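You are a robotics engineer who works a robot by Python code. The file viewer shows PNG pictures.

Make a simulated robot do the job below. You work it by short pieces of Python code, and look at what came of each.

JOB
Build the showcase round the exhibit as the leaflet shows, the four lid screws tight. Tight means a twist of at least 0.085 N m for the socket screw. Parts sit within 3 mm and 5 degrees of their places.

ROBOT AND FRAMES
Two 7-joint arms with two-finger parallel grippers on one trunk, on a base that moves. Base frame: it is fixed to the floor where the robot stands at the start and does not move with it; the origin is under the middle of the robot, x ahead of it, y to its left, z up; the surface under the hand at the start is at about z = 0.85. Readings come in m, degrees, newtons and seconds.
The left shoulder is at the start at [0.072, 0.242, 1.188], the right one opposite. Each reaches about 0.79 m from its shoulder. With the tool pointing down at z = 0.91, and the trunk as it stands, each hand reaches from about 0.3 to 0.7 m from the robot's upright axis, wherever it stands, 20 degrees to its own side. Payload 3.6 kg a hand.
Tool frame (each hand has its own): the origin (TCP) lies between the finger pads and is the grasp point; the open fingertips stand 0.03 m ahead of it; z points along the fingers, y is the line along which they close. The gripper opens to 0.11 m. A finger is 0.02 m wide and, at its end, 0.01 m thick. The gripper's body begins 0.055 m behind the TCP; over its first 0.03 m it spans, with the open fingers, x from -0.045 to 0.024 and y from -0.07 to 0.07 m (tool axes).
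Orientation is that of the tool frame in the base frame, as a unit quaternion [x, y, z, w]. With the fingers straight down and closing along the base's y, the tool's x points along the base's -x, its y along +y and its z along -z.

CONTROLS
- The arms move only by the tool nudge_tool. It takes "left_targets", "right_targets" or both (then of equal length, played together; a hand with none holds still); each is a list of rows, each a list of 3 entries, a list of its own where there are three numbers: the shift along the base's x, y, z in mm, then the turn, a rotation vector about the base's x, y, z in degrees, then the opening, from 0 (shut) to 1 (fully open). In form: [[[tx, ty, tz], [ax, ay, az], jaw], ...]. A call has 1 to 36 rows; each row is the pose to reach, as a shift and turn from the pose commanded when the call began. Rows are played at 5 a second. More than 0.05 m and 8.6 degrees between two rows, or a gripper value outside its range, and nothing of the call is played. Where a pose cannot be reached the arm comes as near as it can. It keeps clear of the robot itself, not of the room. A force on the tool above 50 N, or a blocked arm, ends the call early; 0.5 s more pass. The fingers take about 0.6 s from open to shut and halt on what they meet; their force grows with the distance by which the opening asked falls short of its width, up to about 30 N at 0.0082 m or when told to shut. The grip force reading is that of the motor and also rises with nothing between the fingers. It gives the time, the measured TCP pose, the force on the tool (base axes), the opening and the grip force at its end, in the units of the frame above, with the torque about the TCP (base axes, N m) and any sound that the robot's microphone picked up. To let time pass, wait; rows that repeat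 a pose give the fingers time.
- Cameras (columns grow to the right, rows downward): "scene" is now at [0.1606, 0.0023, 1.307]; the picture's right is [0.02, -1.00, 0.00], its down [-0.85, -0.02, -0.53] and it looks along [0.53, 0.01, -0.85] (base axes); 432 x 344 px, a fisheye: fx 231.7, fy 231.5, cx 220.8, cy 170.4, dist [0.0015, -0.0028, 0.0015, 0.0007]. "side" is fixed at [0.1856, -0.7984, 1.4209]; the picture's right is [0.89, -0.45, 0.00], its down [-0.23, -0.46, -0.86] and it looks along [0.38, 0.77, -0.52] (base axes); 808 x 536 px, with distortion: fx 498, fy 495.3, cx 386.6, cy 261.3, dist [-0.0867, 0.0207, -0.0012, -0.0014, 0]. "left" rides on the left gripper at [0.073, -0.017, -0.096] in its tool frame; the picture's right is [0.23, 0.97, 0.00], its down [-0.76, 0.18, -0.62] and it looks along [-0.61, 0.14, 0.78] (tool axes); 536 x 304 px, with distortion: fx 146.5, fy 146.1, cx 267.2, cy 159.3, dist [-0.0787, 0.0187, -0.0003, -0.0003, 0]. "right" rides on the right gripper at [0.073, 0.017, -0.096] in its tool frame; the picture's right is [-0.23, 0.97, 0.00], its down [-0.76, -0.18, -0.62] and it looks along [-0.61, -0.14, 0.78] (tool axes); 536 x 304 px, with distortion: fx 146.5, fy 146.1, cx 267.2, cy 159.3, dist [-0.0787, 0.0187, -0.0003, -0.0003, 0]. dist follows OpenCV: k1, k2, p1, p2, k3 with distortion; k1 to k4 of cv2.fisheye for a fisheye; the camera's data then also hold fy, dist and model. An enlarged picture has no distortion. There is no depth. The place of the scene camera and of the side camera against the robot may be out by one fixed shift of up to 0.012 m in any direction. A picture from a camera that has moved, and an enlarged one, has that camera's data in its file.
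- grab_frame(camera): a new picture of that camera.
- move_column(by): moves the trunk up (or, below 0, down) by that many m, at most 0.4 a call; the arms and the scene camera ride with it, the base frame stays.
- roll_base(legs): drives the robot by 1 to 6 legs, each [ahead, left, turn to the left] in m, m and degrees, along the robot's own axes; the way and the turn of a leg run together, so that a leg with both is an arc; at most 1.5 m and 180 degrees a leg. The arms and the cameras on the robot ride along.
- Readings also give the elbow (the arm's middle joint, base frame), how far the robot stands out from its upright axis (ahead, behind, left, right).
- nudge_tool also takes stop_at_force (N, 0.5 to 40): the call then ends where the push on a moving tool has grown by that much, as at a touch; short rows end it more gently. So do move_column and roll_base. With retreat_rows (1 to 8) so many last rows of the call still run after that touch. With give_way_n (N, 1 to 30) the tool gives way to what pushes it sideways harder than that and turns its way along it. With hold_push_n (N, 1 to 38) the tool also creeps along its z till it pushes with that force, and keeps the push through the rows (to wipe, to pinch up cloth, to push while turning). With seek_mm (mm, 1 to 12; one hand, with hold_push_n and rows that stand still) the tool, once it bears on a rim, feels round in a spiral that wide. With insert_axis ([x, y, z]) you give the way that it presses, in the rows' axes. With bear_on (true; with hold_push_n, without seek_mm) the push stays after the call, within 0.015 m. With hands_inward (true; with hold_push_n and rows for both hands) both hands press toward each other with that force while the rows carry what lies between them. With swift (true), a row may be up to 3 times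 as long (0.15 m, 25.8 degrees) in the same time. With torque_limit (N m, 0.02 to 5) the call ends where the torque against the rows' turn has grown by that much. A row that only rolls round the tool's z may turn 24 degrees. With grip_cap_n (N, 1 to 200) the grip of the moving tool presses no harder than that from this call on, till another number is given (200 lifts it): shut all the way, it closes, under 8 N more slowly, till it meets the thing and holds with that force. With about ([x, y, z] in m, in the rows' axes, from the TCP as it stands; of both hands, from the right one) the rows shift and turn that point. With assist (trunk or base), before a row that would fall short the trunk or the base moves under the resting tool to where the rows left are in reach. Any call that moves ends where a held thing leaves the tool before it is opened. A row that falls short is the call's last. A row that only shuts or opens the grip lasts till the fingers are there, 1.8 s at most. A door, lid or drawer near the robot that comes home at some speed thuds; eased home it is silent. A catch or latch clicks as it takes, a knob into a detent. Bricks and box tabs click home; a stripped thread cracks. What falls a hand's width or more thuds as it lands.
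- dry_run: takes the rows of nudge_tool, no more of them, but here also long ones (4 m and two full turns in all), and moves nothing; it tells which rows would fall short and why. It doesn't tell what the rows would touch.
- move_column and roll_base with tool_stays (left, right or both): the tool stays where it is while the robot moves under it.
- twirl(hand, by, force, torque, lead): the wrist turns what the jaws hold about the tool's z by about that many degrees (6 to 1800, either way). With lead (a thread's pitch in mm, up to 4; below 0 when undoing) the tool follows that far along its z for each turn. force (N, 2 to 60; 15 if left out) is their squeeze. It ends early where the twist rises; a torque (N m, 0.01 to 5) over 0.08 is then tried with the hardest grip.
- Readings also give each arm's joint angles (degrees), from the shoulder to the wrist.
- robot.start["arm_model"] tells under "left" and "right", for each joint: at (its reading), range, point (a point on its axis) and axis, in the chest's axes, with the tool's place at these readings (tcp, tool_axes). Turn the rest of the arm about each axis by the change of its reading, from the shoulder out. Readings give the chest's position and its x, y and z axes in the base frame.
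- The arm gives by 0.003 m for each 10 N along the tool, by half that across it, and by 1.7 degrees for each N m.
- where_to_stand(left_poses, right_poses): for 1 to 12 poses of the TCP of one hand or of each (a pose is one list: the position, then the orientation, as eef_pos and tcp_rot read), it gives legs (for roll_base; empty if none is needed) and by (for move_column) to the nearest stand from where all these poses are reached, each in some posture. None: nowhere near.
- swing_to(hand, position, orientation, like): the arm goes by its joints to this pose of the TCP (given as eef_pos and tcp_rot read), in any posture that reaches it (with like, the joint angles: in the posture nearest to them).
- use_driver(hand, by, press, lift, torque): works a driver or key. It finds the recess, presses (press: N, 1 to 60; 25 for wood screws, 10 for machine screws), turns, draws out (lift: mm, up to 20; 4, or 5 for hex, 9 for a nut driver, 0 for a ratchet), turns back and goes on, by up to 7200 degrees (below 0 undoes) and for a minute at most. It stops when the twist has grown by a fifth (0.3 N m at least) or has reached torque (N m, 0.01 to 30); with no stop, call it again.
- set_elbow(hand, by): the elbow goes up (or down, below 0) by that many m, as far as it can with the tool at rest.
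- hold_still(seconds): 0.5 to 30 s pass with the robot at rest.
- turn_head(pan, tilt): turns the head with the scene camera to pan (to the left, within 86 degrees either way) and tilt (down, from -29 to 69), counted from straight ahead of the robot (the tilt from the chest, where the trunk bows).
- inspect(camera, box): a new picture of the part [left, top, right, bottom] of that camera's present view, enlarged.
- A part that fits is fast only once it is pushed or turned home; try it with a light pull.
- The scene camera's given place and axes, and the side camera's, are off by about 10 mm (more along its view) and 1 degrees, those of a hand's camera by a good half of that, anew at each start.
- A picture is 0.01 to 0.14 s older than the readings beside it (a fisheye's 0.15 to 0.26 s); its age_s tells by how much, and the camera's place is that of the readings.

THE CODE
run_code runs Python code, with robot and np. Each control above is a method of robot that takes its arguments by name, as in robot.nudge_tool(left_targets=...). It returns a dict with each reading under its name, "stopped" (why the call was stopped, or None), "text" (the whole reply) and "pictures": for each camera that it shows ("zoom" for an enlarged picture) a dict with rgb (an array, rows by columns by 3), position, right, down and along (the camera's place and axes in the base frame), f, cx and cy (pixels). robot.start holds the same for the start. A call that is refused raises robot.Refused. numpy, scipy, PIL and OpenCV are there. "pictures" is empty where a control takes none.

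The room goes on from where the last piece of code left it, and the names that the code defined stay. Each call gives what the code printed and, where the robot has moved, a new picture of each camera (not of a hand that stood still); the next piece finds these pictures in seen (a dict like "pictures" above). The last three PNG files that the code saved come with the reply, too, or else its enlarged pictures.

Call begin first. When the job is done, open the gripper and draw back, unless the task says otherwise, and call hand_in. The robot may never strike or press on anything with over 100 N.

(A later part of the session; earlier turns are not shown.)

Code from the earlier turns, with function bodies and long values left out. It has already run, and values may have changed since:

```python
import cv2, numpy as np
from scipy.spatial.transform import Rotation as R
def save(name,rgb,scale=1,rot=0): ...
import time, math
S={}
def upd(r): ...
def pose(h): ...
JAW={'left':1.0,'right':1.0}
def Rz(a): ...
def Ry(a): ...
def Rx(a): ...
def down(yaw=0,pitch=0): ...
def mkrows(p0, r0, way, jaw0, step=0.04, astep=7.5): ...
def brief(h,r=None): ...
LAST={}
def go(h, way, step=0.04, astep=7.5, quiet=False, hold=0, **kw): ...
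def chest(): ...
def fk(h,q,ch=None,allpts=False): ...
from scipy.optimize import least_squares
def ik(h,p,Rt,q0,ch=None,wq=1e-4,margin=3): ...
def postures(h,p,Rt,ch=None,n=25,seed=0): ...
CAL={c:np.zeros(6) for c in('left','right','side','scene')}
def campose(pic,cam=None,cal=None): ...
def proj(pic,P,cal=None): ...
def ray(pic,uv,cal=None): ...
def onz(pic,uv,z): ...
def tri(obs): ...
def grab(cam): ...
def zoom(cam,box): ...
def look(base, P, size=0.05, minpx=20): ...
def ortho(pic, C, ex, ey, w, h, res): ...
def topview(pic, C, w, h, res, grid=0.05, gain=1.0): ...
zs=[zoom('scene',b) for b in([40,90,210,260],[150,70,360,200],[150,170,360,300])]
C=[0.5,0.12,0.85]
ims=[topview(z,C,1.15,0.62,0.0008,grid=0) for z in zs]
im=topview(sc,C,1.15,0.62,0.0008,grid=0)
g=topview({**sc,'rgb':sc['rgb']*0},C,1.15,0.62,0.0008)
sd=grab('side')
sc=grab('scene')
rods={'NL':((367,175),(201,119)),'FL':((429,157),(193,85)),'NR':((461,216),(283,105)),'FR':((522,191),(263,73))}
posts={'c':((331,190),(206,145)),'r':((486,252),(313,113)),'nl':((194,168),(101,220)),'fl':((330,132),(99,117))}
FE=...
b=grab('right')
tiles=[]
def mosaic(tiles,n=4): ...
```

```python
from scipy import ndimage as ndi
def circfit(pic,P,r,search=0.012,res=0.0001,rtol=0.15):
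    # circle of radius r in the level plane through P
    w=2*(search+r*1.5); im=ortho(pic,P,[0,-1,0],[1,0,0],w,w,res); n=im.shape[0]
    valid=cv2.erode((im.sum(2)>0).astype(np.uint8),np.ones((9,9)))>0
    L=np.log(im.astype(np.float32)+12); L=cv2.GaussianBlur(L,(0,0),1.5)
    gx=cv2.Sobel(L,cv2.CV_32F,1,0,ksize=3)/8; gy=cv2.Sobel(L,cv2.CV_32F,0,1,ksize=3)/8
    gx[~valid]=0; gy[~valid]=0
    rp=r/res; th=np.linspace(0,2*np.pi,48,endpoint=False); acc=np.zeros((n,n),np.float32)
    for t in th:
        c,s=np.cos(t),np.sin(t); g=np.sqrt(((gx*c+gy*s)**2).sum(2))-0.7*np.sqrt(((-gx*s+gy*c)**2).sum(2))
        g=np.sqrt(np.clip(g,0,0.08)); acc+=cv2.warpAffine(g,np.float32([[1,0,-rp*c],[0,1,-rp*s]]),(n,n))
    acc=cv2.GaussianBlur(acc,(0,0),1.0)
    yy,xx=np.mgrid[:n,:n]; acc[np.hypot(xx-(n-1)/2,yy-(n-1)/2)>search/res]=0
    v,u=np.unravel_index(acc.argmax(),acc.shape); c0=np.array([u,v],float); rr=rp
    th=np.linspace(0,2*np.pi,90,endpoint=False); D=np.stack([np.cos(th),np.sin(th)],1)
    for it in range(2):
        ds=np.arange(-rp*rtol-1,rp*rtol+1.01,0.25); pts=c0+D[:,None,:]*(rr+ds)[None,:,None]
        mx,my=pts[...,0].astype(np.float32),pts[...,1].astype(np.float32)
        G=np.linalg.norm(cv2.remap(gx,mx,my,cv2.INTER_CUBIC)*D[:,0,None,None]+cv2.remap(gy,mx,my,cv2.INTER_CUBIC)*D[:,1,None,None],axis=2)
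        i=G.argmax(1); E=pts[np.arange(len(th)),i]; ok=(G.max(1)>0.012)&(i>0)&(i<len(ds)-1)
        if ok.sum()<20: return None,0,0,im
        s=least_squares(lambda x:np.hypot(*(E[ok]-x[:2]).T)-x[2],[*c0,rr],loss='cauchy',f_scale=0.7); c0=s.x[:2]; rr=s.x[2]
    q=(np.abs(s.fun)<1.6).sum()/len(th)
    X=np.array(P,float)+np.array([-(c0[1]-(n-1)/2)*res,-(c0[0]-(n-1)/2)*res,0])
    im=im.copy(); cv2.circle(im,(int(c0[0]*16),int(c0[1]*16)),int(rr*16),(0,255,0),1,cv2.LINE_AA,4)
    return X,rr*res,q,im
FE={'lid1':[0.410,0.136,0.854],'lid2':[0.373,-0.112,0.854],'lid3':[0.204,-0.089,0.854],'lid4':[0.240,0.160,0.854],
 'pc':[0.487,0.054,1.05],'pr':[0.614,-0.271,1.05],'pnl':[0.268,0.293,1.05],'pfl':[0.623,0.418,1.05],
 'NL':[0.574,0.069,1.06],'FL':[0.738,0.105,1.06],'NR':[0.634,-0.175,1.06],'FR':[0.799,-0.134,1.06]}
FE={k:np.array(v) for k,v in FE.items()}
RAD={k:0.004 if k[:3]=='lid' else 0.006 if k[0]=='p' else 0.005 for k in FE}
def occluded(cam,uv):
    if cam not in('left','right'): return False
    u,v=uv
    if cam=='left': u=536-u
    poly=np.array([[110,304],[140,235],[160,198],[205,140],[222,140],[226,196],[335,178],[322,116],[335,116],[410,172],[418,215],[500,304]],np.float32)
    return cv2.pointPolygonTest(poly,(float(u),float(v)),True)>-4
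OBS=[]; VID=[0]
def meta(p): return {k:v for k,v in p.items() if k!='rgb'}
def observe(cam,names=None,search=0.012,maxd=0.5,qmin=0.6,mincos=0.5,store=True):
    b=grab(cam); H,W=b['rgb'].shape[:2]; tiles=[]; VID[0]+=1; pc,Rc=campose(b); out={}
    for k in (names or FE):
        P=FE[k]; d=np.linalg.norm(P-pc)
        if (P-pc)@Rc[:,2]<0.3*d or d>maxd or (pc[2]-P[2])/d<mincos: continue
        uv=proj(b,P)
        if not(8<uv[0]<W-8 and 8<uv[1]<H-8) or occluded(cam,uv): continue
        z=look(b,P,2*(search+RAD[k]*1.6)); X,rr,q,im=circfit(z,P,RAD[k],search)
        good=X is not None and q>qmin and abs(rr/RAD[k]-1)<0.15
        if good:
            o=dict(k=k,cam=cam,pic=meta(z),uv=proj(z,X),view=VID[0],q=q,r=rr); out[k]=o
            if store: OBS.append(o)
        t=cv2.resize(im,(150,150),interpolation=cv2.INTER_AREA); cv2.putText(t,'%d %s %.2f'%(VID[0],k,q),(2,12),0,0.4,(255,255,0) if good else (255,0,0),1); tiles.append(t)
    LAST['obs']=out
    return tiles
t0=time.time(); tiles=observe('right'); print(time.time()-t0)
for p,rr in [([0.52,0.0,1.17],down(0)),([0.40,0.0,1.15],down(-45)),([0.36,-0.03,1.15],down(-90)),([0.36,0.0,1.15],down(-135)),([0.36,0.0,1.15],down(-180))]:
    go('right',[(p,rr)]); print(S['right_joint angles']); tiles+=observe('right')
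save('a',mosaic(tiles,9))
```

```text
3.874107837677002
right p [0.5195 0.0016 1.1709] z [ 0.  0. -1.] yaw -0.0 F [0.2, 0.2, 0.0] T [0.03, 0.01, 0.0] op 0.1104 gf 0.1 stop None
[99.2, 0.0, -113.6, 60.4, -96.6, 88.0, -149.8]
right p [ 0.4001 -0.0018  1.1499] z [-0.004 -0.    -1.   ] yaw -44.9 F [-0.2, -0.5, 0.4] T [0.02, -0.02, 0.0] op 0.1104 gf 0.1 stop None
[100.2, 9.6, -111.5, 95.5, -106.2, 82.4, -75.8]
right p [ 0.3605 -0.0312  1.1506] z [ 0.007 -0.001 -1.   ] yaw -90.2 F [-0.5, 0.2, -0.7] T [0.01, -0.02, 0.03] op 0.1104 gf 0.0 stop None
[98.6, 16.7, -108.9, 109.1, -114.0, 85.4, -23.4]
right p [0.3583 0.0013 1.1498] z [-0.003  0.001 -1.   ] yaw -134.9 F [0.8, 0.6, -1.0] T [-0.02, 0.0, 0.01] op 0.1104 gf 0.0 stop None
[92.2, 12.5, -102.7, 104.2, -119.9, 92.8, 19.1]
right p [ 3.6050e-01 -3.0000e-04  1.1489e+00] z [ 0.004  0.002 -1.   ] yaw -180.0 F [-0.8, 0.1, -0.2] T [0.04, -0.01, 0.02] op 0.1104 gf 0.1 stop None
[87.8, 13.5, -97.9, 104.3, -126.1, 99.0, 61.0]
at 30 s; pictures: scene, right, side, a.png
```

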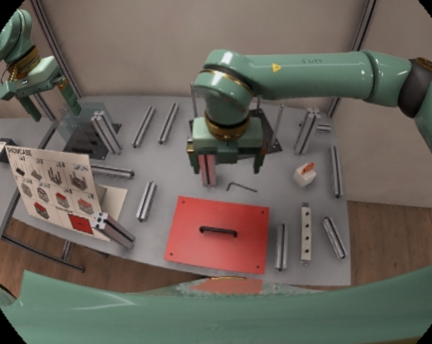

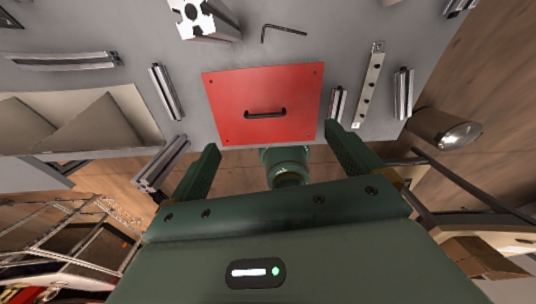

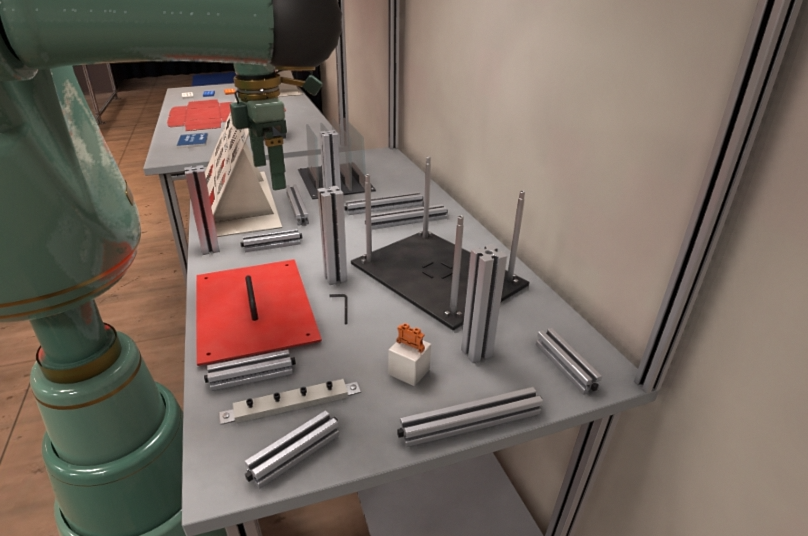

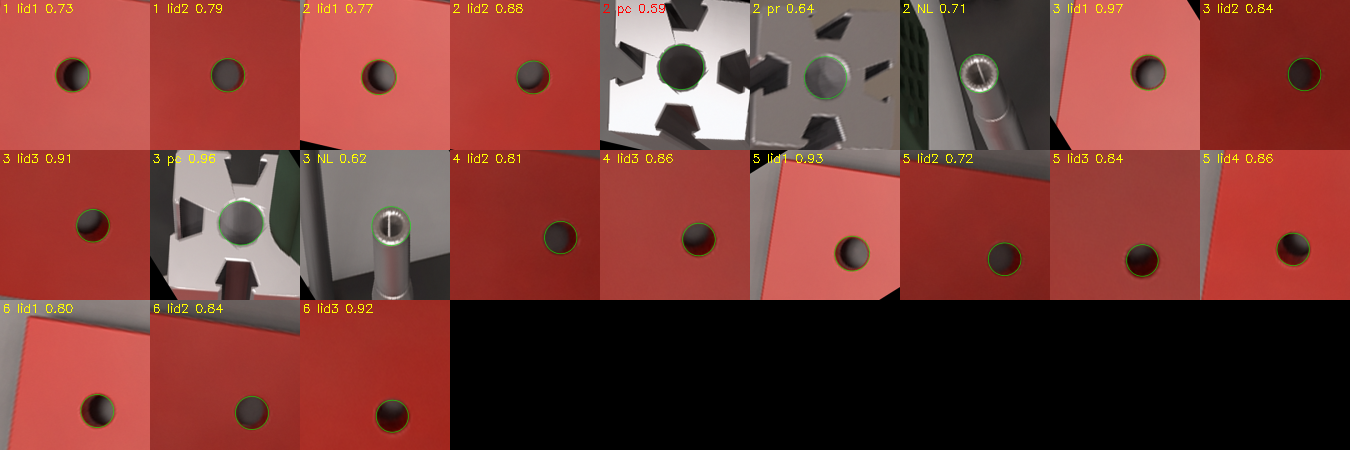

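```python
def ba(cams,obs=None,fixed=(),verbose=True,sig=dict(left=0.0008,right=0.0008,side=0.0004,scene=0.001)):
    obs=obs or OBS
    ks=sorted({o['k'] for o in obs if o['k'] not in fixed})
    def f(x):
        cal=dict(CAL); 
        for i,c in enumerate(cams): cal[c]=x[6*i:6*i+6]
        Ps=dict(FE); Ps.update({k:x[6*len(cams)+3*i:6*len(cams)+3*i+3] for i,k in enumerate(ks)})
        r=[]
        for o in obs:
            p,d=ray(o['pic'],o['uv'],cal[o['cam']]); v=Ps[o['k']]-p; n=np.linalg.norm(v)
            r.append(np.cross(v,d)/np.hypot(0.0002,sig[o['cam']]*n))
        r.append(np.concatenate([np.r_[cal[c][:3]/0.02,cal[c][3:]/0.03] for c in cams]) if cams else np.zeros(1))
        r.append(np.concatenate([(Ps[k]-FE[k])/0.02 for k in ks]) if ks else np.zeros(1))
        return np.concatenate(r)
    x0=np.concatenate([CAL[c] for c in cams]+[FE[k] for k in ks])
    s=least_squares(f,x0,loss='soft_l1',x_scale=0.001)
    sd=np.sqrt(np.diag(np.linalg.inv(s.jac.T@s.jac)))
    for i,c in enumerate(cams):
        CAL[c]=s.x[6*i:6*i+6]; print(c,np.round(CAL[c][:3]*1000,2),np.round(np.degrees(CAL[c][3:]),3),'+-',np.round(sd[6*i:6*i+3]*1000,2),np.round(np.degrees(sd[6*i+3:6*i+6]),3))
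    for i,k in enumerate(ks):
        j=6*len(cams)+3*i; FE[k]=s.x[j:j+3]; print(k,np.round(FE[k]*1000,1),np.round(sd[j:j+3]*1000,2),sum(o['k']==k for o in obs))
    if verbose:
        by={}
        for o in obs:
            p,d=ray(o['pic'],o['uv']); v=FE[o['k']]-p; by.setdefault((o['view'],o['cam']),[]).append('%s %.2f'%(o['k'],1000*np.linalg.norm(np.cross(v,d))))
        for k,v in by.items(): print(k,', '.join(v))
tiles=[]
for p,rr in [([0.42,0.03,1.13],down(-180)),([0.46,0.03,1.15],Ry(-25)*down(-180)),([0.42,0.0,1.14],Rx(25)*down(-160)),([0.42,-0.03,1.14],Rx(-20)*down(-120)),([0.44,0.09,1.13],down(-90)),([0.50,-0.12,1.14],Rx(25)*down(-60)),([0.53,-0.10,1.14],Ry(-30)*down(-20)),([0.55,-0.2,1.14],Ry(-25)*down(10)),([0.38,-0.12,1.12],down(0)),([0.38,-0.12,0.98],down(0)),([0.33,-0.11,0.98],down(-80))]:
    go('right',[(p,rr)]); print(S['right_joint angles']); tiles+=observe('right')
save('a',mosaic(tiles,9))
ba(['right'])
```

```text
right p [0.4198 0.0292 1.1297] z [-0.006 -0.002 -1.   ] yaw 179.9 F [0.7, -0.7, -0.6] T [0.0, 0.03, -0.01] op 0.1104 gf 0.2 stop None
[86.2, 5.7, -98.8, 84.3, -123.2, 96.5, 50.1]
right p [0.4601 0.0304 1.1512] z [ 0.429 -0.002 -0.903] yaw 180.0 F [-0.9, -0.4, 0.0] T [-0.01, -0.01, -0.01] op 0.1104 gf 0.1 stop None
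[91.0, 6.2, -104.3, 94.3, -144.6, 91.3, 67.7]
right p [4.203e-01 8.000e-04 1.140e+00] z [-0.001  0.424 -0.906] yaw -157.7 F [0.1, -0.2, -0.2] T [-0.04, 0.0, 0.0] op 0.1104 gf 0.1 stop None
[79.3, 25.2, -91.3, 99.0, -114.2, 72.3, 31.8]
right p [ 0.4194 -0.0316  1.1396] z [-0.001 -0.346 -0.938] yaw -118.6 F [1.1, -1.1, 0.4] T [0.01, -0.03, 0.01] op 0.1104 gf 0.1 stop None
[99.7, 0.2, -117.1, 83.6, -112.9, 101.6, -11.7]
right p [0.4408 0.0906 1.1292] z [ 0.003 -0.    -1.   ] yaw -90.3 F [0.4, 1.1, -0.8] T [-0.01, -0.02, 0.0] op 0.1104 gf 0.1 stop None
[91.8, -8.9, -108.4, 65.5, -107.2, 87.3, -42.2]
right p [ 0.5003 -0.1174  1.1406] z [-0.004  0.425 -0.905] yaw -62.1 F [0.1, 0.3, 0.2] T [0.0, 0.0, -0.01] op 0.1104 gf 0.1 stop None
[87.3, 35.5, -99.0, 85.5, -93.6, 70.5, -95.9]
right p [ 0.5307 -0.1021  1.1403] z [ 0.502 -0.001 -0.865] yaw -17.3 F [-0.7, 0.7, 0.0] T [0.02, 0.0, -0.02] op 0.1104 gf 0.0 stop None
[100.8, 22.6, -119.3, 97.8, -137.0, 68.4, -90.5]
right p [ 0.5477 -0.2006  1.1394] z [ 0.425  0.001 -0.905] yaw 9.0 F [0.3, -0.5, 0.3] T [0.02, 0.02, 0.01] op 0.1104 gf 0.1 stop None
[106.1, 33.0, -127.3, 95.1, -121.6, 57.0, -133.7]
right p [ 0.3818 -0.119   1.1211] z [-0.    -0.004 -1.   ] yaw -0.5 F [-1.0, 0.7, -0.6] T [0.01, -0.03, 0.0] op 0.1104 gf 0.0 stop None
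[105.1, 27.7, -122.6, 112.5, -108.4, 72.4, -118.7]
right p [ 0.3791 -0.1196  0.9794] z [-0.004 -0.004 -1.   ] yaw 0.0 F [-0.2, -0.3, -0.3] T [-0.01, 0.02, 0.03] op 0.1104 gf 0.1 stop None
[86.6, 21.8, -128.1, 98.8, -119.0, 60.7, -113.5]
right p [ 0.3315 -0.1111  0.9799] z [ 0.004 -0.001 -1.   ] yaw -80.1 F [0.2, -0.3, 0.0] T [-0.02, 0.0, 0.0] op 0.1104 gf 0.1 stop None
[75.4, 28.0, -115.5, 108.5, -138.0, 76.5, -31.6]
right [-1.09  1.69 -6.72] [ 0.159 -0.209 -0.107] +- [0.34 0.67 0.57] [0.078 0.064 0.066]
NL [ 573.1   67.7 1061.9] [0.53 0.27 1.1 ] 4
lid1 [405.7 132.4 864.3] [0.29 0.45 1.1 ] 12
lid2 [ 368.5 -114.1  863.5] [0.2  0.26 1.04] 13
lid3 [200.  -89.6 862.4] [0.88 0.49 1.33] 9
lid4 [235.3 159.3 859.4] [0.82 0.5  1.42] 5
pc [ 486.8   51.3 1051.1] [0.29 0.38 1.08] 4
pr [ 612.5 -278.5 1051. ] [0.99 0.65 1.07] 2
(1, 'right') lid1 0.85, lid2 0.32
(2, 'right') lid1 0.41, lid2 0.80, pr 1.01, NL 0.08
(3, 'right') lid1 0.88, lid2 1.40, lid3 1.00, pc 0.30, NL 1.29
(4, 'right') lid2 0.50, lid3 0.42
(5, 'right') lid1 0.66, lid2 1.63, lid3 2.19, lid4 1.30
(6, 'right') lid1 1.40, lid2 1.68, lid3 1.12
(7, 'right') lid1 1.70, lid2 1.58, lid3 1.29, lid4 1.09, pc 0.82
(8, 'right') lid1 2.01, NL 1.63
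(9, 'right') lid1 2.94, lid2 0.69, lid3 1.07, lid4 3.74, pc 2.49
(10, 'right') lid3 1.21, lid4 2.03
(11, 'right') lid1 1.77, lid2 1.20, lid4 0.57, pc 1.54, NL 0.49
(12, 'right') lid1 0.80, lid2 0.59, lid3 0.63
(14, 'right') pr 0.39
(15, 'right') lid1 0.48, lid2 0.16
(16, 'right') lid1 0.78, lid2 0.65
(17, 'right') lid2 0.26, lid3 1.08
at 49 s; pictures: scene, right, side, a.png
```

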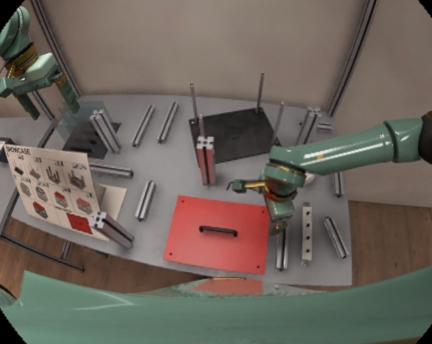

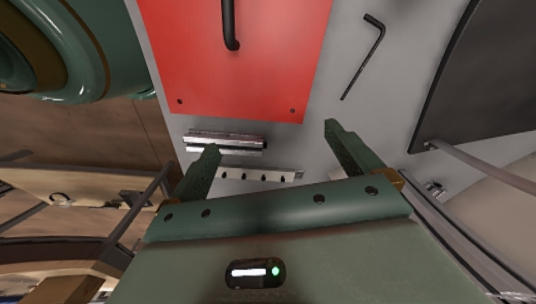

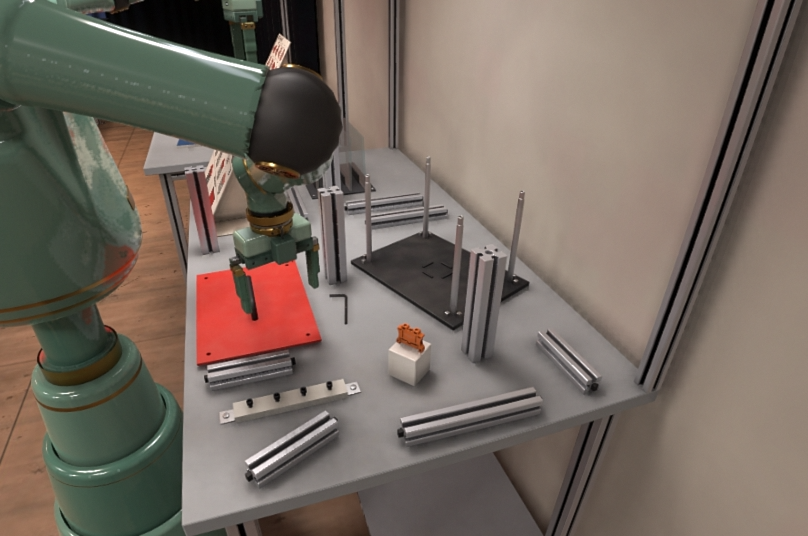

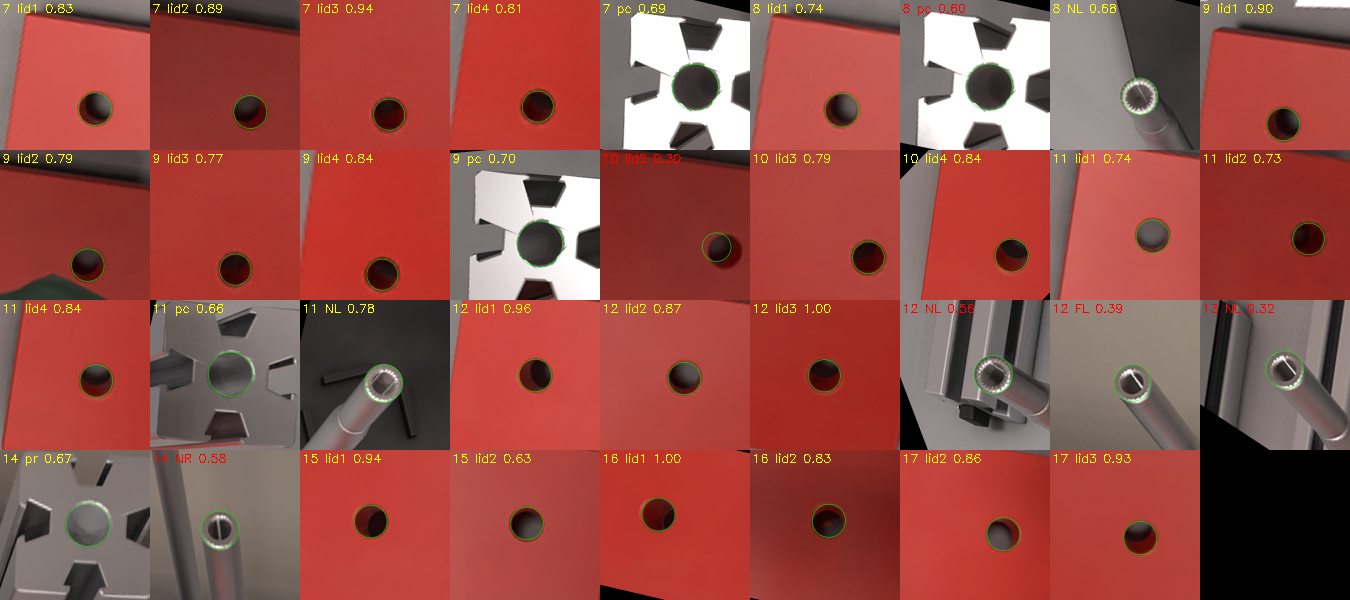

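```python
def rel(h,dp=(0,0,0),dr=(0,0,0),jaw=None,n=1,quiet=True,**kw):
    if jaw is not None: JAW[h]=jaw
    rows=[[[float(x)*(i+1)/n for x in dp],[float(x)*(i+1)/n for x in dr],float(JAW[h])] for i in range(n)]
    r=upd(robot.nudge_tool(**{h+'_targets':rows},**kw)); LAST['r']=r
    if not quiet: brief(h)
    return r
def meas(cam,names):
    observe(cam,names,search=0.005,store=False,qmin=0.5)
    return {k:np.round((onz(o['pic'],o['uv'],FE[k][2])-FE[k])[:2]*1000,2) for k,o in LAST['obs'].items()}
print(S['right_eef_pos'],meas('right',['lid2','lid3']))
for d in [(0,0,0),(0,0,0),(5,0,0),(-5,0,0),(-5,0,0),(5,0,0),(0,5,0),(0,-5,0),(0,-5,0),(0,5,0),(0,0,20),(0,0,-20)]:
    rel('right',d); print(d,S['right_eef_pos'],S['right_tcp_rot'],meas('right',['lid2','lid3']))
```

```text
[0.3315, -0.1111, 0.9799] {'lid2': array([-0.19,  0.17]), 'lid3': array([0.08, 1.11])}
(0, 0, 0) [0.3313, -0.1113, 0.9798] [0.643, 0.766, 0.001, 0.002] {'lid2': array([-0.48,  0.31]), 'lid3': array([-0.58,  0.78])}
(0, 0, 0) [0.3314, -0.1113, 0.9798] [0.642, 0.767, 0.002, 0.002] {'lid2': array([-0.29,  0.43]), 'lid3': array([-0.42,  0.99])}
(5, 0, 0) [0.3362, -0.111, 0.9793] [0.642, 0.767, 0.002, 0.002] {'lid2': array([1.53, 0.6 ]), 'lid3': array([1.9 , 0.79])}
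(-5, 0, 0) [0.3308, -0.11, 0.979] [0.642, 0.767, 0.002, 0.002] {'lid2': array([ 0.44, -0.39]), 'lid3': array([ 0.17, -0.07])}
(-5, 0, 0) [0.3244, -0.1111, 0.9802] [0.642, 0.767, 0.002, 0.002] {'lid2': array([-0.71, -0.18]), 'lid3': array([-0.81,  0.64])}
(5, 0, 0) [0.3311, -0.1106, 0.9799] [0.642, 0.767, 0.002, 0.002] {'lid2': array([0.6, 0.6]), 'lid3': array([0.9 , 1.02])}
(0, 5, 0) [0.3304, -0.1056, 0.9812] [0.642, 0.767, 0.002, 0.002] {'lid2': array([0.69, 0.69]), 'lid3': array([0.21, 1.25])}
(0, -5, 0) [0.3299, -0.1104, 0.9796] [0.642, 0.767, 0.002, 0.002] {'lid2': array([0.15, 0.55]), 'lid3': array([-0.32,  1.29])}
(0, -5, 0) [0.3287, -0.1151, 0.9784] [0.642, 0.767, 0.002, 0.002] {'lid2': array([-0.05, -1.32]), 'lid3': array([-0.56, -0.68])}
(0, 5, 0) [0.3311, -0.1105, 0.9795] [0.642, 0.767, 0.002, 0.002] {'lid2': array([-0.25, -1.09]), 'lid3': array([-0.41, -0.61])}
(0, 0, 20) [0.3294, -0.1111, 1.0006] [0.642, 0.767, 0.002, 0.004] {'lid2': array([-0.89, -0.4 ]), 'lid3': array([-1.  ,  0.44])}
(0, 0, -20) [0.3311, -0.1103, 0.9799] [0.642, 0.767, 0.001, 0.002] {'lid2': array([-0.82, -1.45]), 'lid3': array([-0.97, -0.65])}
at 56 s; pictures: scene, side, 198_zoom.png, 201_zoom.png, 202_zoom.png
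```

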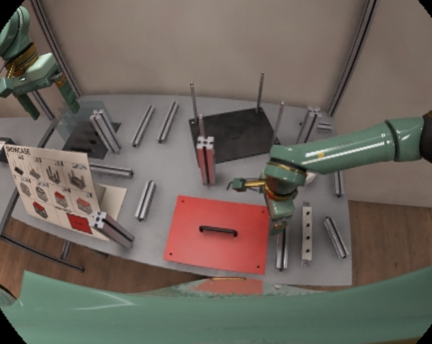

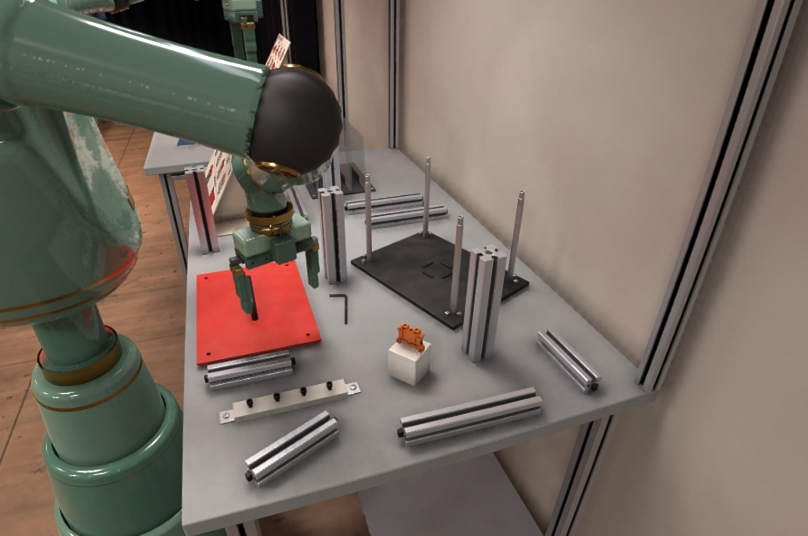

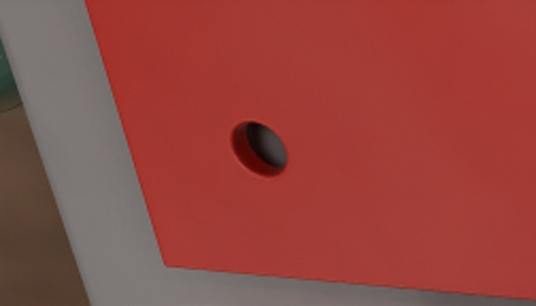

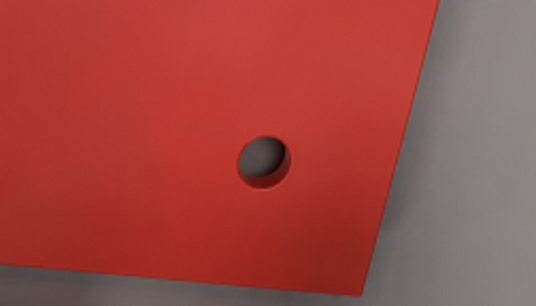

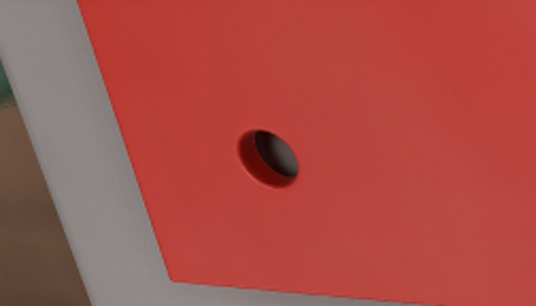

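```python
go('right',[([0.36,-0.10,1.13],down(-90))])
go('right',[([0.42,-0.10,1.13],down(-85))])
def gridimg(im,res,step=0.01,lab=2):
    im=im.copy(); ov=im.copy(); ny,nx=im.shape[:2]
    for i in range(-100,101):
        u=int(round((nx-1)/2+i*step/res)); v=int(round((ny-1)/2-i*step/res)); col=(255,255,0) if i==0 else (0,255,255)
        if 0<=u<nx:
            cv2.line(ov,(u,0),(u,ny),col,1)
            if i%lab==0:
                for t in(im,ov): cv2.putText(t,'%g'%round(i*step*1000,1),(u+2,12),0,0.4,(255,255,0),1)
        if 0<=v<ny:
            cv2.line(ov,(0,v),(nx,v),col,1)
            if i%lab==0:
                for t in(im,ov): cv2.putText(t,'%g'%round(i*step*1000,1),(2,v-2),0,0.4,(255,255,0),1)
    return cv2.addWeighted(im,0.75,ov,0.25,0)
tiles=observe('side',maxd=1.5,search=0.02,mincos=0.25,qmin=0.5)+observe('scene',maxd=1.5,search=0.02,mincos=0.25,qmin=0.5)
save('a',mosaic(tiles,8))
```

```text
right p [ 0.3597 -0.0995  1.1301] z [ 0.003  0.006 -1.   ] yaw -89.8 F [0.2, -0.6, 0.3] T [0.01, -0.01, 0.03] op 0.1104 gf 0.0 stop None
right p [ 0.4198 -0.1003  1.1291] z [-0.006 -0.003 -1.   ] yaw -84.7 F [-0.2, 0.6, -0.6] T [0.03, 0.0, 0.06] op 0.1104 gf 0.2 stop None
at 58 s; pictures: scene, right, side, a.png
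```

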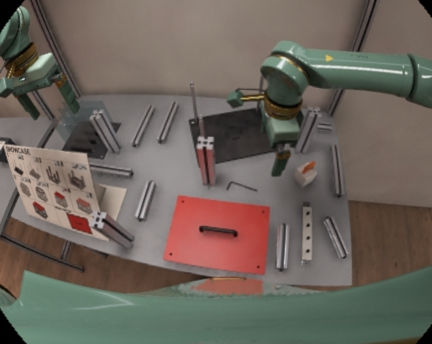

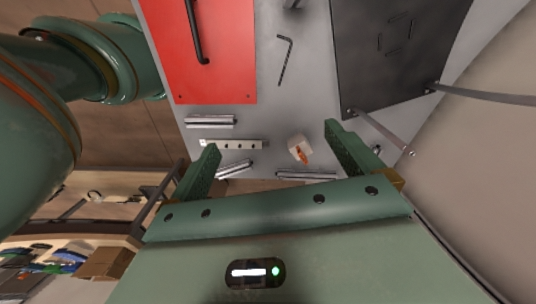

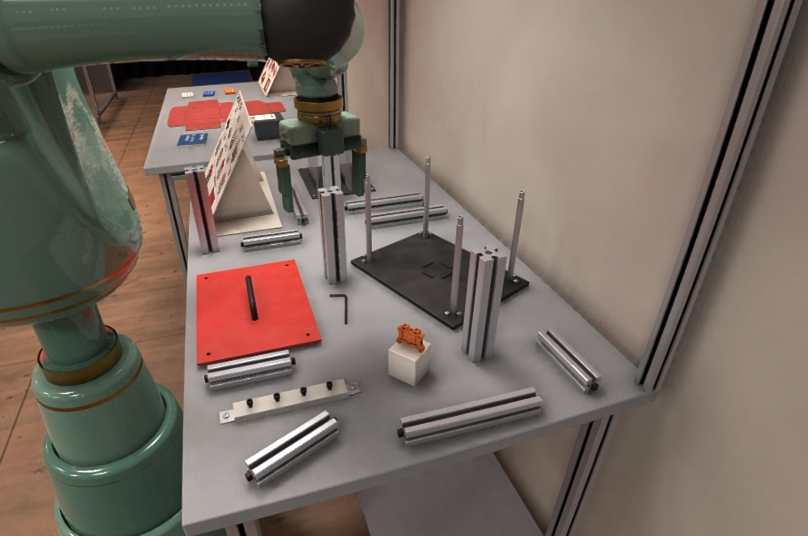

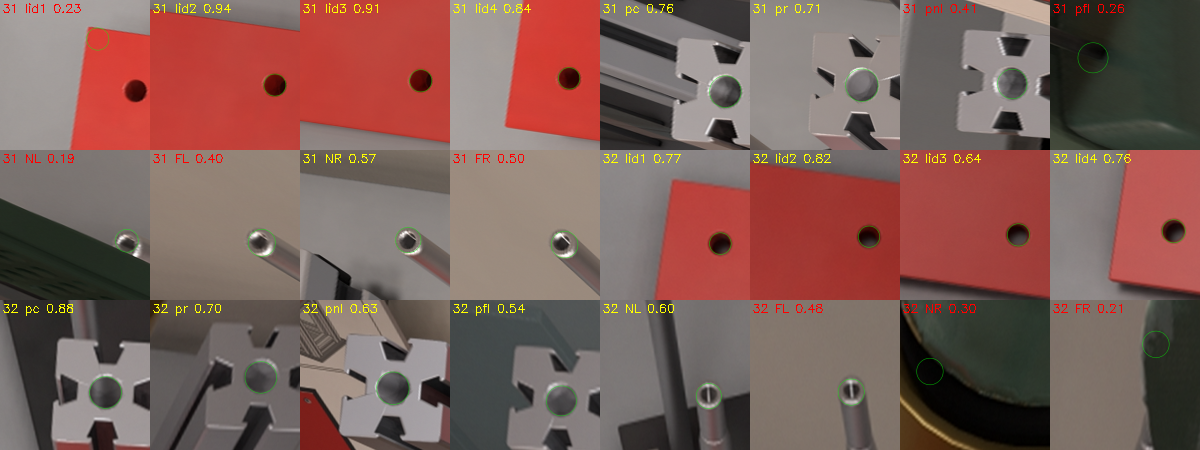

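```python
p,q=pose('right'); b=grab('scene'); z=look(b,p+[0,0.02,0.09],0.3); GR1=(z,p,q)
save('b',z['rgb'],2)
go('right',[([0.42,-0.28,1.28],down(-30))])
tiles=observe('scene',maxd=1.5,search=0.02,mincos=0.25,qmin=0.38)
tiles+=observe('side',maxd=1.5,search=0.025,mincos=0.25,qmin=0.38)
for p,rr in [([0.50,0.28,1.18],down(0)),([0.58,0.30,1.16],Ry(-25)*down(10)),([0.52,0.10,1.15],Ry(-15)*down(0)),([0.44,0.10,1.13],down(-40)),([0.40,0.05,1.13],down(-90)),([0.40,0.08,1.13],Rx(-20)*down(-135)),([0.42,0.08,1.13],down(-180)),([0.48,0.10,1.15],Ry(-25)*down(-180))]:
    go('left',[(p,rr)]); print(S['left_joint angles']); tiles+=observe('left',qmin=0.5)
save('a',mosaic(tiles,9))
```

```text
right p [ 0.4197 -0.2806  1.2798] z [ 0.009  0.002 -1.   ] yaw -30.3 F [0.0, 0.6, -0.2] T [-0.02, -0.04, -0.01] op 0.1104 gf 0.1 stop None
left p [0.5005 0.28   1.1757] z [ 0.  0. -1.] yaw -0.1 F [-0.2, 0.0, 0.4] T [-0.01, -0.01, 0.01] op 0.1101 gf 0.1 stop None
[79.0, 45.8, -76.6, 87.8, 119.6, -115.3, 78.8]
left p [0.5799 0.3008 1.1627] z [ 0.42  -0.001 -0.908] yaw 9.1 F [0.4, -0.2, 0.6] T [0.0, 0.02, 0.0] op 0.1101 gf 0.0 stop None
[70.3, 46.6, -69.1, 86.4, 86.3, -88.6, 74.1]
left p [0.5188 0.0998 1.1508] z [ 0.26  -0.    -0.966] yaw -0.1 F [-0.5, 0.1, 0.3] T [0.0, 0.03, -0.02] op 0.1101 gf 0.1 stop None
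[75.4, 24.1, -78.6, 89.6, 95.6, -106.3, 96.7]
left p [0.4414 0.0991 1.1308] z [-0.    -0.006 -1.   ] yaw -40.1 F [-0.2, 0.0, 0.2] T [-0.01, 0.01, 0.01] op 0.1101 gf 0.0 stop None
[73.4, 26.9, -80.1, 97.0, 112.0, -113.9, 65.7]
left p [0.3994 0.0495 1.1272] z [ 0.003  0.    -1.   ] yaw -90.0 F [-0.1, 0.9, 0.6] T [0.0, 0.02, 0.01] op 0.1101 gf 0.1 stop None
[68.9, 20.4, -77.2, 102.1, 111.7, -121.8, 29.8]
left p [0.3989 0.0801 1.1307] z [-0.001 -0.346 -0.938] yaw -133.1 F [0.1, -0.2, 0.1] T [-0.01, -0.01, -0.01] op 0.1101 gf 0.1 stop None
[51.6, 31.3, -56.4, 110.1, 105.5, -110.8, -33.7]
left p [0.4209 0.0814 1.1302] z [ 0.002  0.    -1.   ] yaw -179.9 F [0.8, -0.5, 0.2] T [-0.01, -0.02, -0.01] op 0.1101 gf 0.1 stop None
[62.3, 22.3, -67.0, 100.4, 112.7, -131.6, -62.5]
left p [0.4793 0.0979 1.1497] z [ 0.425 -0.002 -0.905] yaw 179.9 F [0.0, 0.5, 0.7] T [0.02, -0.01, -0.01] op 0.1101 gf 0.1 stop None
[55.3, 24.1, -59.5, 107.5, 80.9, -124.8, -73.7]
at 72 s; pictures: scene, right, left, side, b.png, a.png
```

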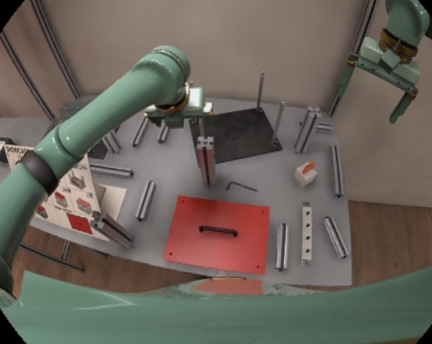

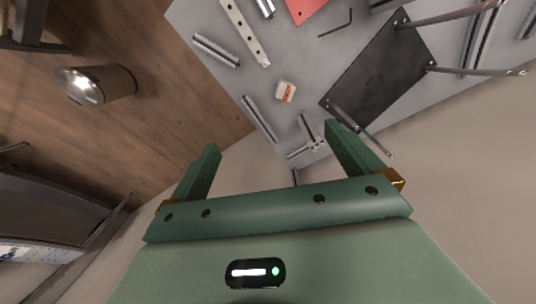

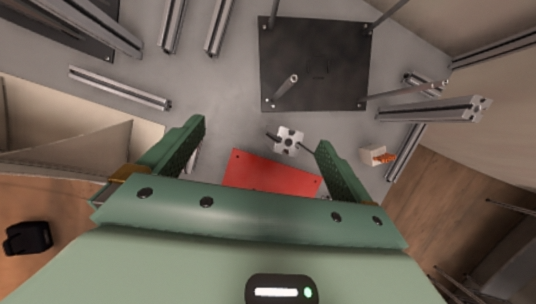

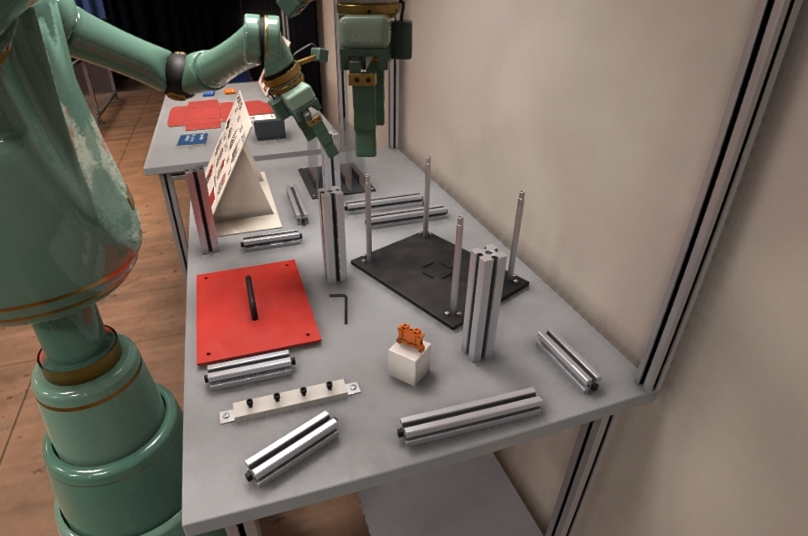

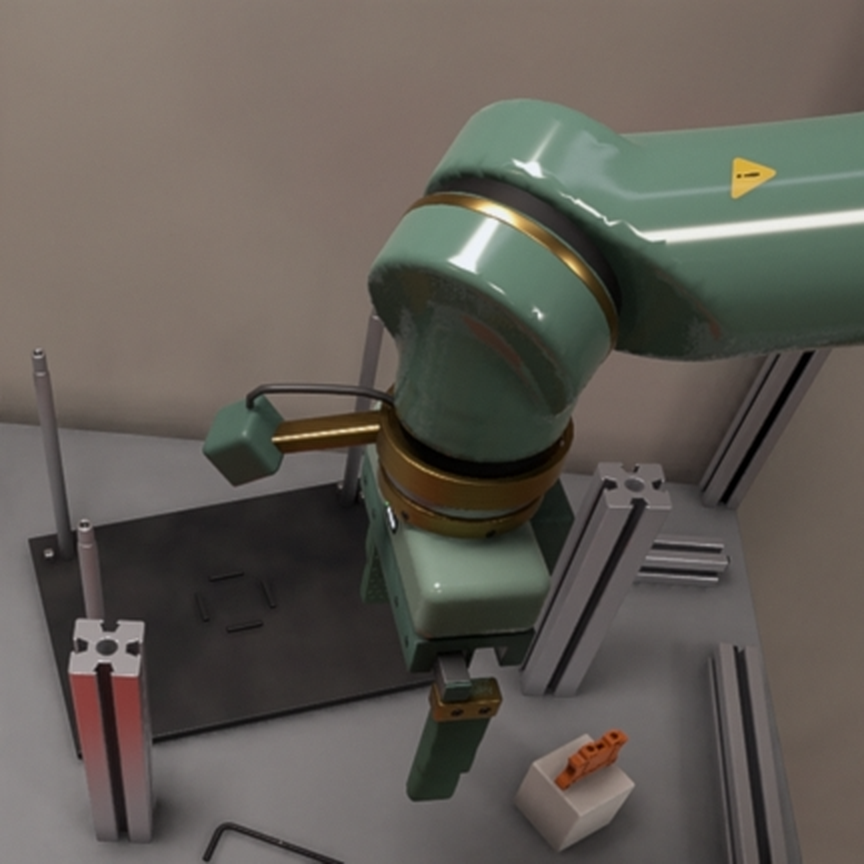

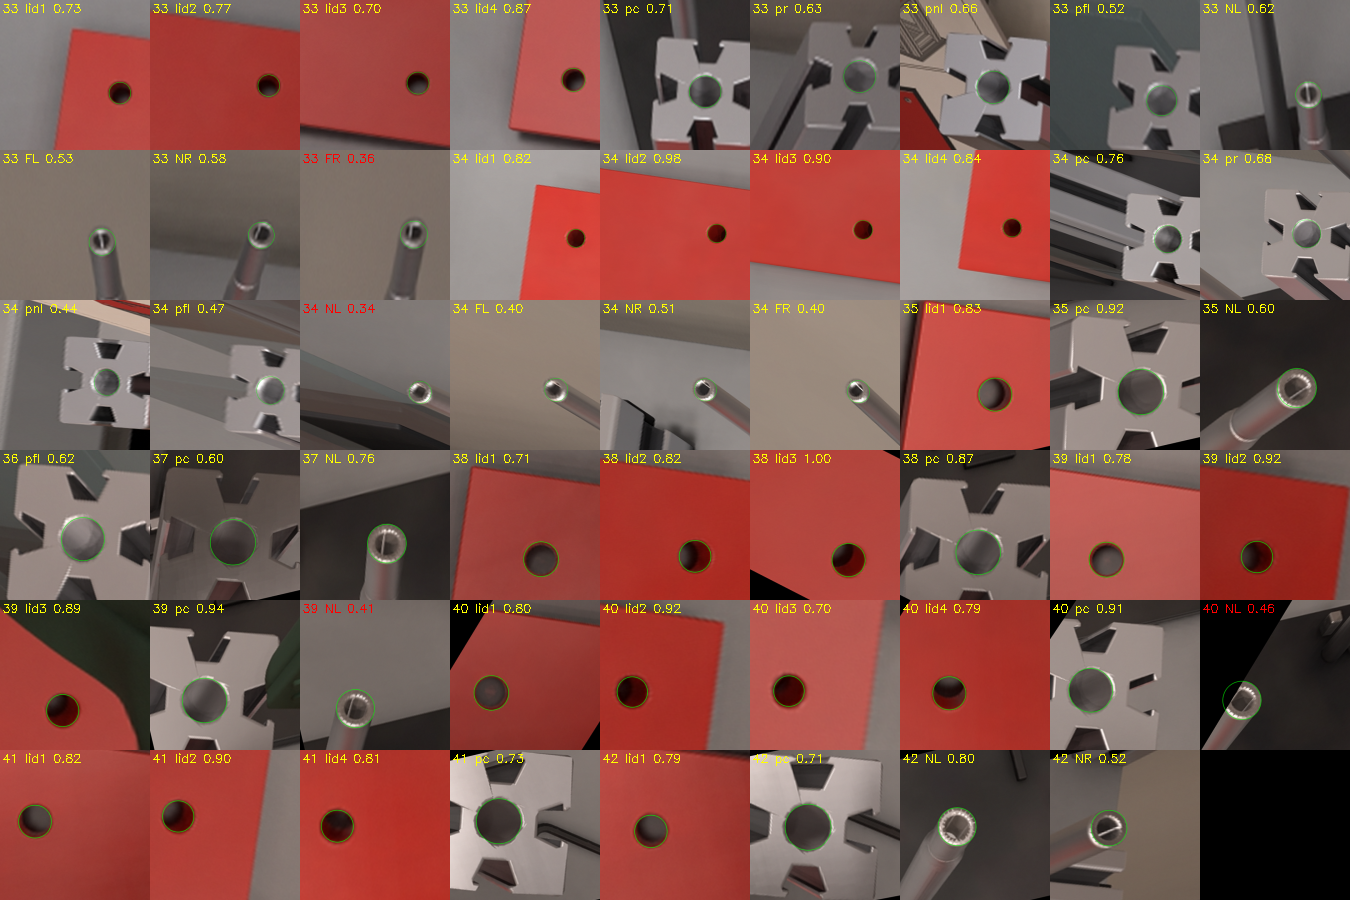

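```python
print(S['left_elbow'])
r=upd(robot.set_elbow(hand='left',by=0.1)); print(S['left_elbow'],S['left_joint angles'])
def ba2(cams,obs=None,fixed=(),verbose=True,extra=None,vs=dict(left=(0.0008,0.002),right=(0.0008,0.002),scene=(0.0005,0.001),side=(1e-5,1e-5)),sig=dict(left=0.0005,right=0.0005,side=0.00025,scene=0.0005)):
    obs=obs or OBS
    ks=sorted({o['k'] for o in obs if o['k'] not in fixed}); vw=sorted({(o['view'],o['cam']) for o in obs})
    nc,nk,nv=len(cams),len(ks),len(vw)
    P0=[];R0=[];D0=[]
    for o in obs:
        p,Rc=campose(o['pic'],cal=np.zeros(6)); _,d=ray(o['pic'],o['uv'],np.zeros(6)); P0.append(p);R0.append(Rc);D0.append(Rc.T@d)
    P0,R0,D0=map(np.array,(P0,R0,D0))
    vi=np.array([vw.index((o['view'],o['cam'])) for o in obs]); sg=np.array([sig[o['cam']] for o in obs])
    VS=np.array([[vs[c][0]]*3+[vs[c][1]]*3 for _,c in vw]); FE0={k:FE[k].copy() for k in ks}
    def parts(x):
        cal=dict(CAL); cal.update({c:x[6*i:6*i+6] for i,c in enumerate(cams)})
        Ps=dict(FE); Ps.update({k:x[6*nc+3*i:6*nc+3*i+3] for i,k in enumerate(ks)})
        V=x[6*nc+3*nk:].reshape(nv,6)
        dl=np.array([cal[o['cam']] for o in obs])+V[vi]
        p=P0+np.einsum('nij,nj->ni',R0,dl[:,:3]); d=np.einsum('nij,nj->ni',R0,R.from_rotvec(dl[:,3:]).apply(D0))
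        v=np.array([Ps[o['k']] for o in obs])-p
        return cal,Ps,V,np.cross(v,d),np.linalg.norm(v,axis=1)
    def f(x):
        cal,Ps,V,e,n=parts(x)
        e=e/np.hypot(0.0001,sg*n)[:,None]; m=np.linalg.norm(e,axis=1,keepdims=True); e=e/np.sqrt(np.sqrt(1+(m/2)**2))
        r=[e.ravel(),(V/VS).ravel()]+[np.r_[cal[c][:3]/0.02,cal[c][3:]/0.03] for c in cams]+[(Ps[k]-FE0[k])/0.03 for k in ks]
        if extra: r.append(np.array(extra(Ps)))
        return np.concatenate(r)
    x0=np.concatenate([CAL[c] for c in cams]+[FE[k] for k in ks]+[np.zeros(6*nv)])
    s=least_squares(f,x0,x_scale=0.001,max_nfev=25)
    sd=np.sqrt(np.diag(np.linalg.inv(s.jac.T@s.jac))); cal,Ps,V,e,n=parts(s.x)
    for i,c in enumerate(cams):
        CAL[c]=cal[c]; print(c,np.round(CAL[c][:3]*1000,2),np.round(np.degrees(CAL[c][3:]),3),'+-',np.round(sd[6*i:6*i+3]*1000,2),np.round(np.degrees(sd[6*i+3:6*i+6]),3))
    for i,k in enumerate(ks):
        j=6*nc+3*i; FE[k]=Ps[k]; print(k,np.round(FE[k]*1000,1),np.round(sd[j:j+3]*1000,2),sum(o['k']==k for o in obs))
    if verbose:
        for j,w in enumerate(vw): print(w,np.round(V[j,:3]*1000,1),np.round(np.degrees(V[j,3:]),2),', '.join('%s %.2f'%(o['k'],1000*np.linalg.norm(e[i])) for i,o in enumerate(obs) if vi[i]==j))
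np.set_printoptions(suppress=True,linewidth=170)
t0=time.time(); ba2(['right','left','side','scene']); print(time.time()-t0)
for a,b in [('lid1','lid2'),('lid3','lid4'),('lid2','lid3'),('lid1','lid4'),('NL','NR'),('FL','FR'),('NL','FL'),('NR','FR')]: print(a,b,np.linalg.norm(FE[a]-FE[b])*1000)
```

```text
[0.2763, 0.3472, 1.2334]
[0.305, 0.3749, 1.3372] [79.6, 30.2, -88.9, 107.6, 84.8, -100.1, -69.8]
right [-2.34  0.27 -4.95] [ 0.17   0.025 -0.266] +- [0.34 0.63 0.77] [0.053 0.069 0.078]
left [1.63 2.11 3.57] [-0.011  0.622  0.337] +- [0.38 0.7  0.77] [0.062 0.079 0.086]
side [-1.79 -1.78  8.08] [ 0.308 -0.093  0.07 ] +- [1.68 1.42 1.71] [0.072 0.096 0.065]
scene [-4.66 -2.3   0.52] [ 0.023 -0.807  0.348] +- [1.16 1.22 1.26] [0.1   0.102 0.088]
FL [ 737.2  108.5 1060.1] [0.8  0.71 1.06] 2
FR [ 797.8 -133.5 1058.9] [18.96 20.41 11.19] 1
NL [ 571.8   68.4 1060.2] [0.37 0.31 0.96] 9
NR [ 631.5 -175.1 1059.8] [0.6  0.57 0.97] 4
lid1 [404.3 133.2 860.6] [0.31 0.33 1.06] 21
lid2 [ 368.3 -114.6  860.1] [0.36 0.38 1.05] 21
lid3 [199.8 -90.  860.1] [0.54 0.51 1.07] 16
lid4 [235.9 157.7 860.5] [0.5  0.49 1.07] 11
pc [ 485.6   52.5 1048.8] [0.25 0.23 0.92] 15
pfl [ 622.8  423.4 1049.6] [0.97 1.09 1.18] 4
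pnl [ 266.9  302.1 1048.9] [0.64 0.8  1.09] 3
pr [ 613.7 -278.5 1048.6] [0.67 0.66 0.98] 6
(1, 'right') [-0.  -0.2  0.1] [ 0.02 -0.03  0.03] lid1 0.05, lid2 0.06
(2, 'right') [ 0.8 -0.7 -0.4] [-0.04  0.04  0.07] lid1 0.01, lid2 0.10, pr 0.10, NL 0.06
(3, 'right') [ 0.2 -1.  -0.3] [ 0.09  0.03 -0.02] lid1 0.01, lid2 0.02, lid3 0.03, pc 0.01, NL 0.03
(4, 'right') [-0.  -0.1  0.2] [ 0.01  0.01 -0.04] lid2 0.08, lid3 0.08
(5, 'right') [ 0.5  0.4 -0.3] [-0.01  0.17 -0.15] lid1 0.11, lid2 0.11, lid3 0.08, lid4 0.12
(6, 'right') [-0.4  0.5  0.6] [-0.09 -0.05 -0.06] lid1 0.09, lid2 0.01, lid3 0.07
(7, 'right') [-0.8  0.9  0.7] [-0.16  0.09 -0.06] lid1 0.14, lid2 0.11, lid3 0.07, lid4 0.12, pc 0.08
(8, 'right') [-0.1  0.1  0.6] [ 0.02 -0.06  0.03] lid1 0.10, NL 0.05
(9, 'right') [ 0.8 -0.2 -0.7] [ 0.14 -0.05  0.37] lid1 0.11, lid2 0.29, lid3 0.15, lid4 0.25, pc 0.04
(10, 'right') [-0.4 -0.7 -0.8] [ 0.01 -0.18  0.15] lid3 0.20, lid4 0.23
(11, 'right') [-0.6  0.9  0.3] [-0.01 -0.01 -0.08] lid1 0.08, lid2 0.14, lid4 0.14, pc 0.08, NL 0.03
(12, 'right') [-0.3  0.5 -0.5] [ 0.01 -0.04 -0.07] lid1 0.13, lid2 0.15, lid3 0.04
(14, 'right') [0.3 0.  0.1] [-0.    0.03  0.  ] pr 0.01
(15, 'right') [-0.2  0.1 -0.3] [0.01 0.   0.  ] lid1 0.06, lid2 0.05
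(16, 'right') [ 0.  -0.9  0.4] [ 0.05 -0.03 -0.09] lid1 0.08, lid2 0.03
(17, 'right') [0.2 0.3 0.4] [-0.03  0.07 -0.1 ] lid2 0.06, lid3 0.09
(31, 'side') [-0.  0.  0.] [-0. -0.  0.] lid2 0.05, lid3 0.01, lid4 0.04, pc 0.04, pr 0.06, NR 0.26
(32, 'scene') [-0.  -0.1  0.2] [ 0. -0. -0.] lid1 0.18, lid2 0.11, lid3 0.12, lid4 0.04, pc 0.09, pr 0.20, pnl 0.02, pfl 0.12, NL 0.33
(33, 'scene') [ 0.   0.1 -0.2] [-0.  0.  0.] lid1 0.09, lid2 0.09, lid3 0.10, lid4 0.03, pc 0.14, pr 0.06, pnl 0.06, pfl 0.03, NL 0.19, FL 0.01, NR 0.22
(34, 'side') [ 0. -0. -0.] [ 0.  0. -0.] lid1 0.10, lid2 0.05, lid3 0.06, lid4 0.04, pc 0.04, pr 0.03, pnl 0.05, pfl 0.10, FL 0.00, NR 0.35, FR 0.00
(35, 'left') [-0.9  0.   0.2] [-0.02 -0.06 -0.06] lid1 0.07, pc 0.09, NL 0.11
(36, 'left') [0.  0.8 0.1] [-0.07 -0.01  0.03] pfl 0.04
(37, 'left') [-0.8 -0.3 -0.2] [ 0.03 -0.05 -0.02] pc 0.01, NL 0.02
(38, 'left') [ 0.8  0.2 -0.6] [-0.02  0.03 -0.01] lid1 0.13, lid2 0.17, lid3 0.02, pc 0.02
(39, 'left') [-0.2  0.6  0.5] [-0.08  0.02 -0.02] lid1 0.01, lid2 0.03, lid3 0.03, pc 0.03
(40, 'left') [0.6 0.3 0.1] [0.11 0.   0.05] lid1 0.07, lid2 0.09, lid3 0.09, lid4 0.07, pc 0.05
(41, 'left') [ 0.8 -0.1 -0.2] [ 0.01  0.22 -0.01] lid1 0.12, lid2 0.09, lid4 0.13, pc 0.04
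(42, 'left') [-0.4 -1.5 -0.1] [ 0.05 -0.16  0.04] lid1 0.07, pc 0.09, NL 0.11, NR 0.10
3.159724473953247
lid1 lid2 250.3528960052933
lid3 lid4 250.38052851959642
lid2 lid3 170.2710759990627
lid1 lid4 170.21839920776517
NL NR 250.7599460835524
FL FR 249.48549106043453
NL FL 170.15862940074717
NR FR 171.48922327242803
at 74 s; pictures: scene, side
```

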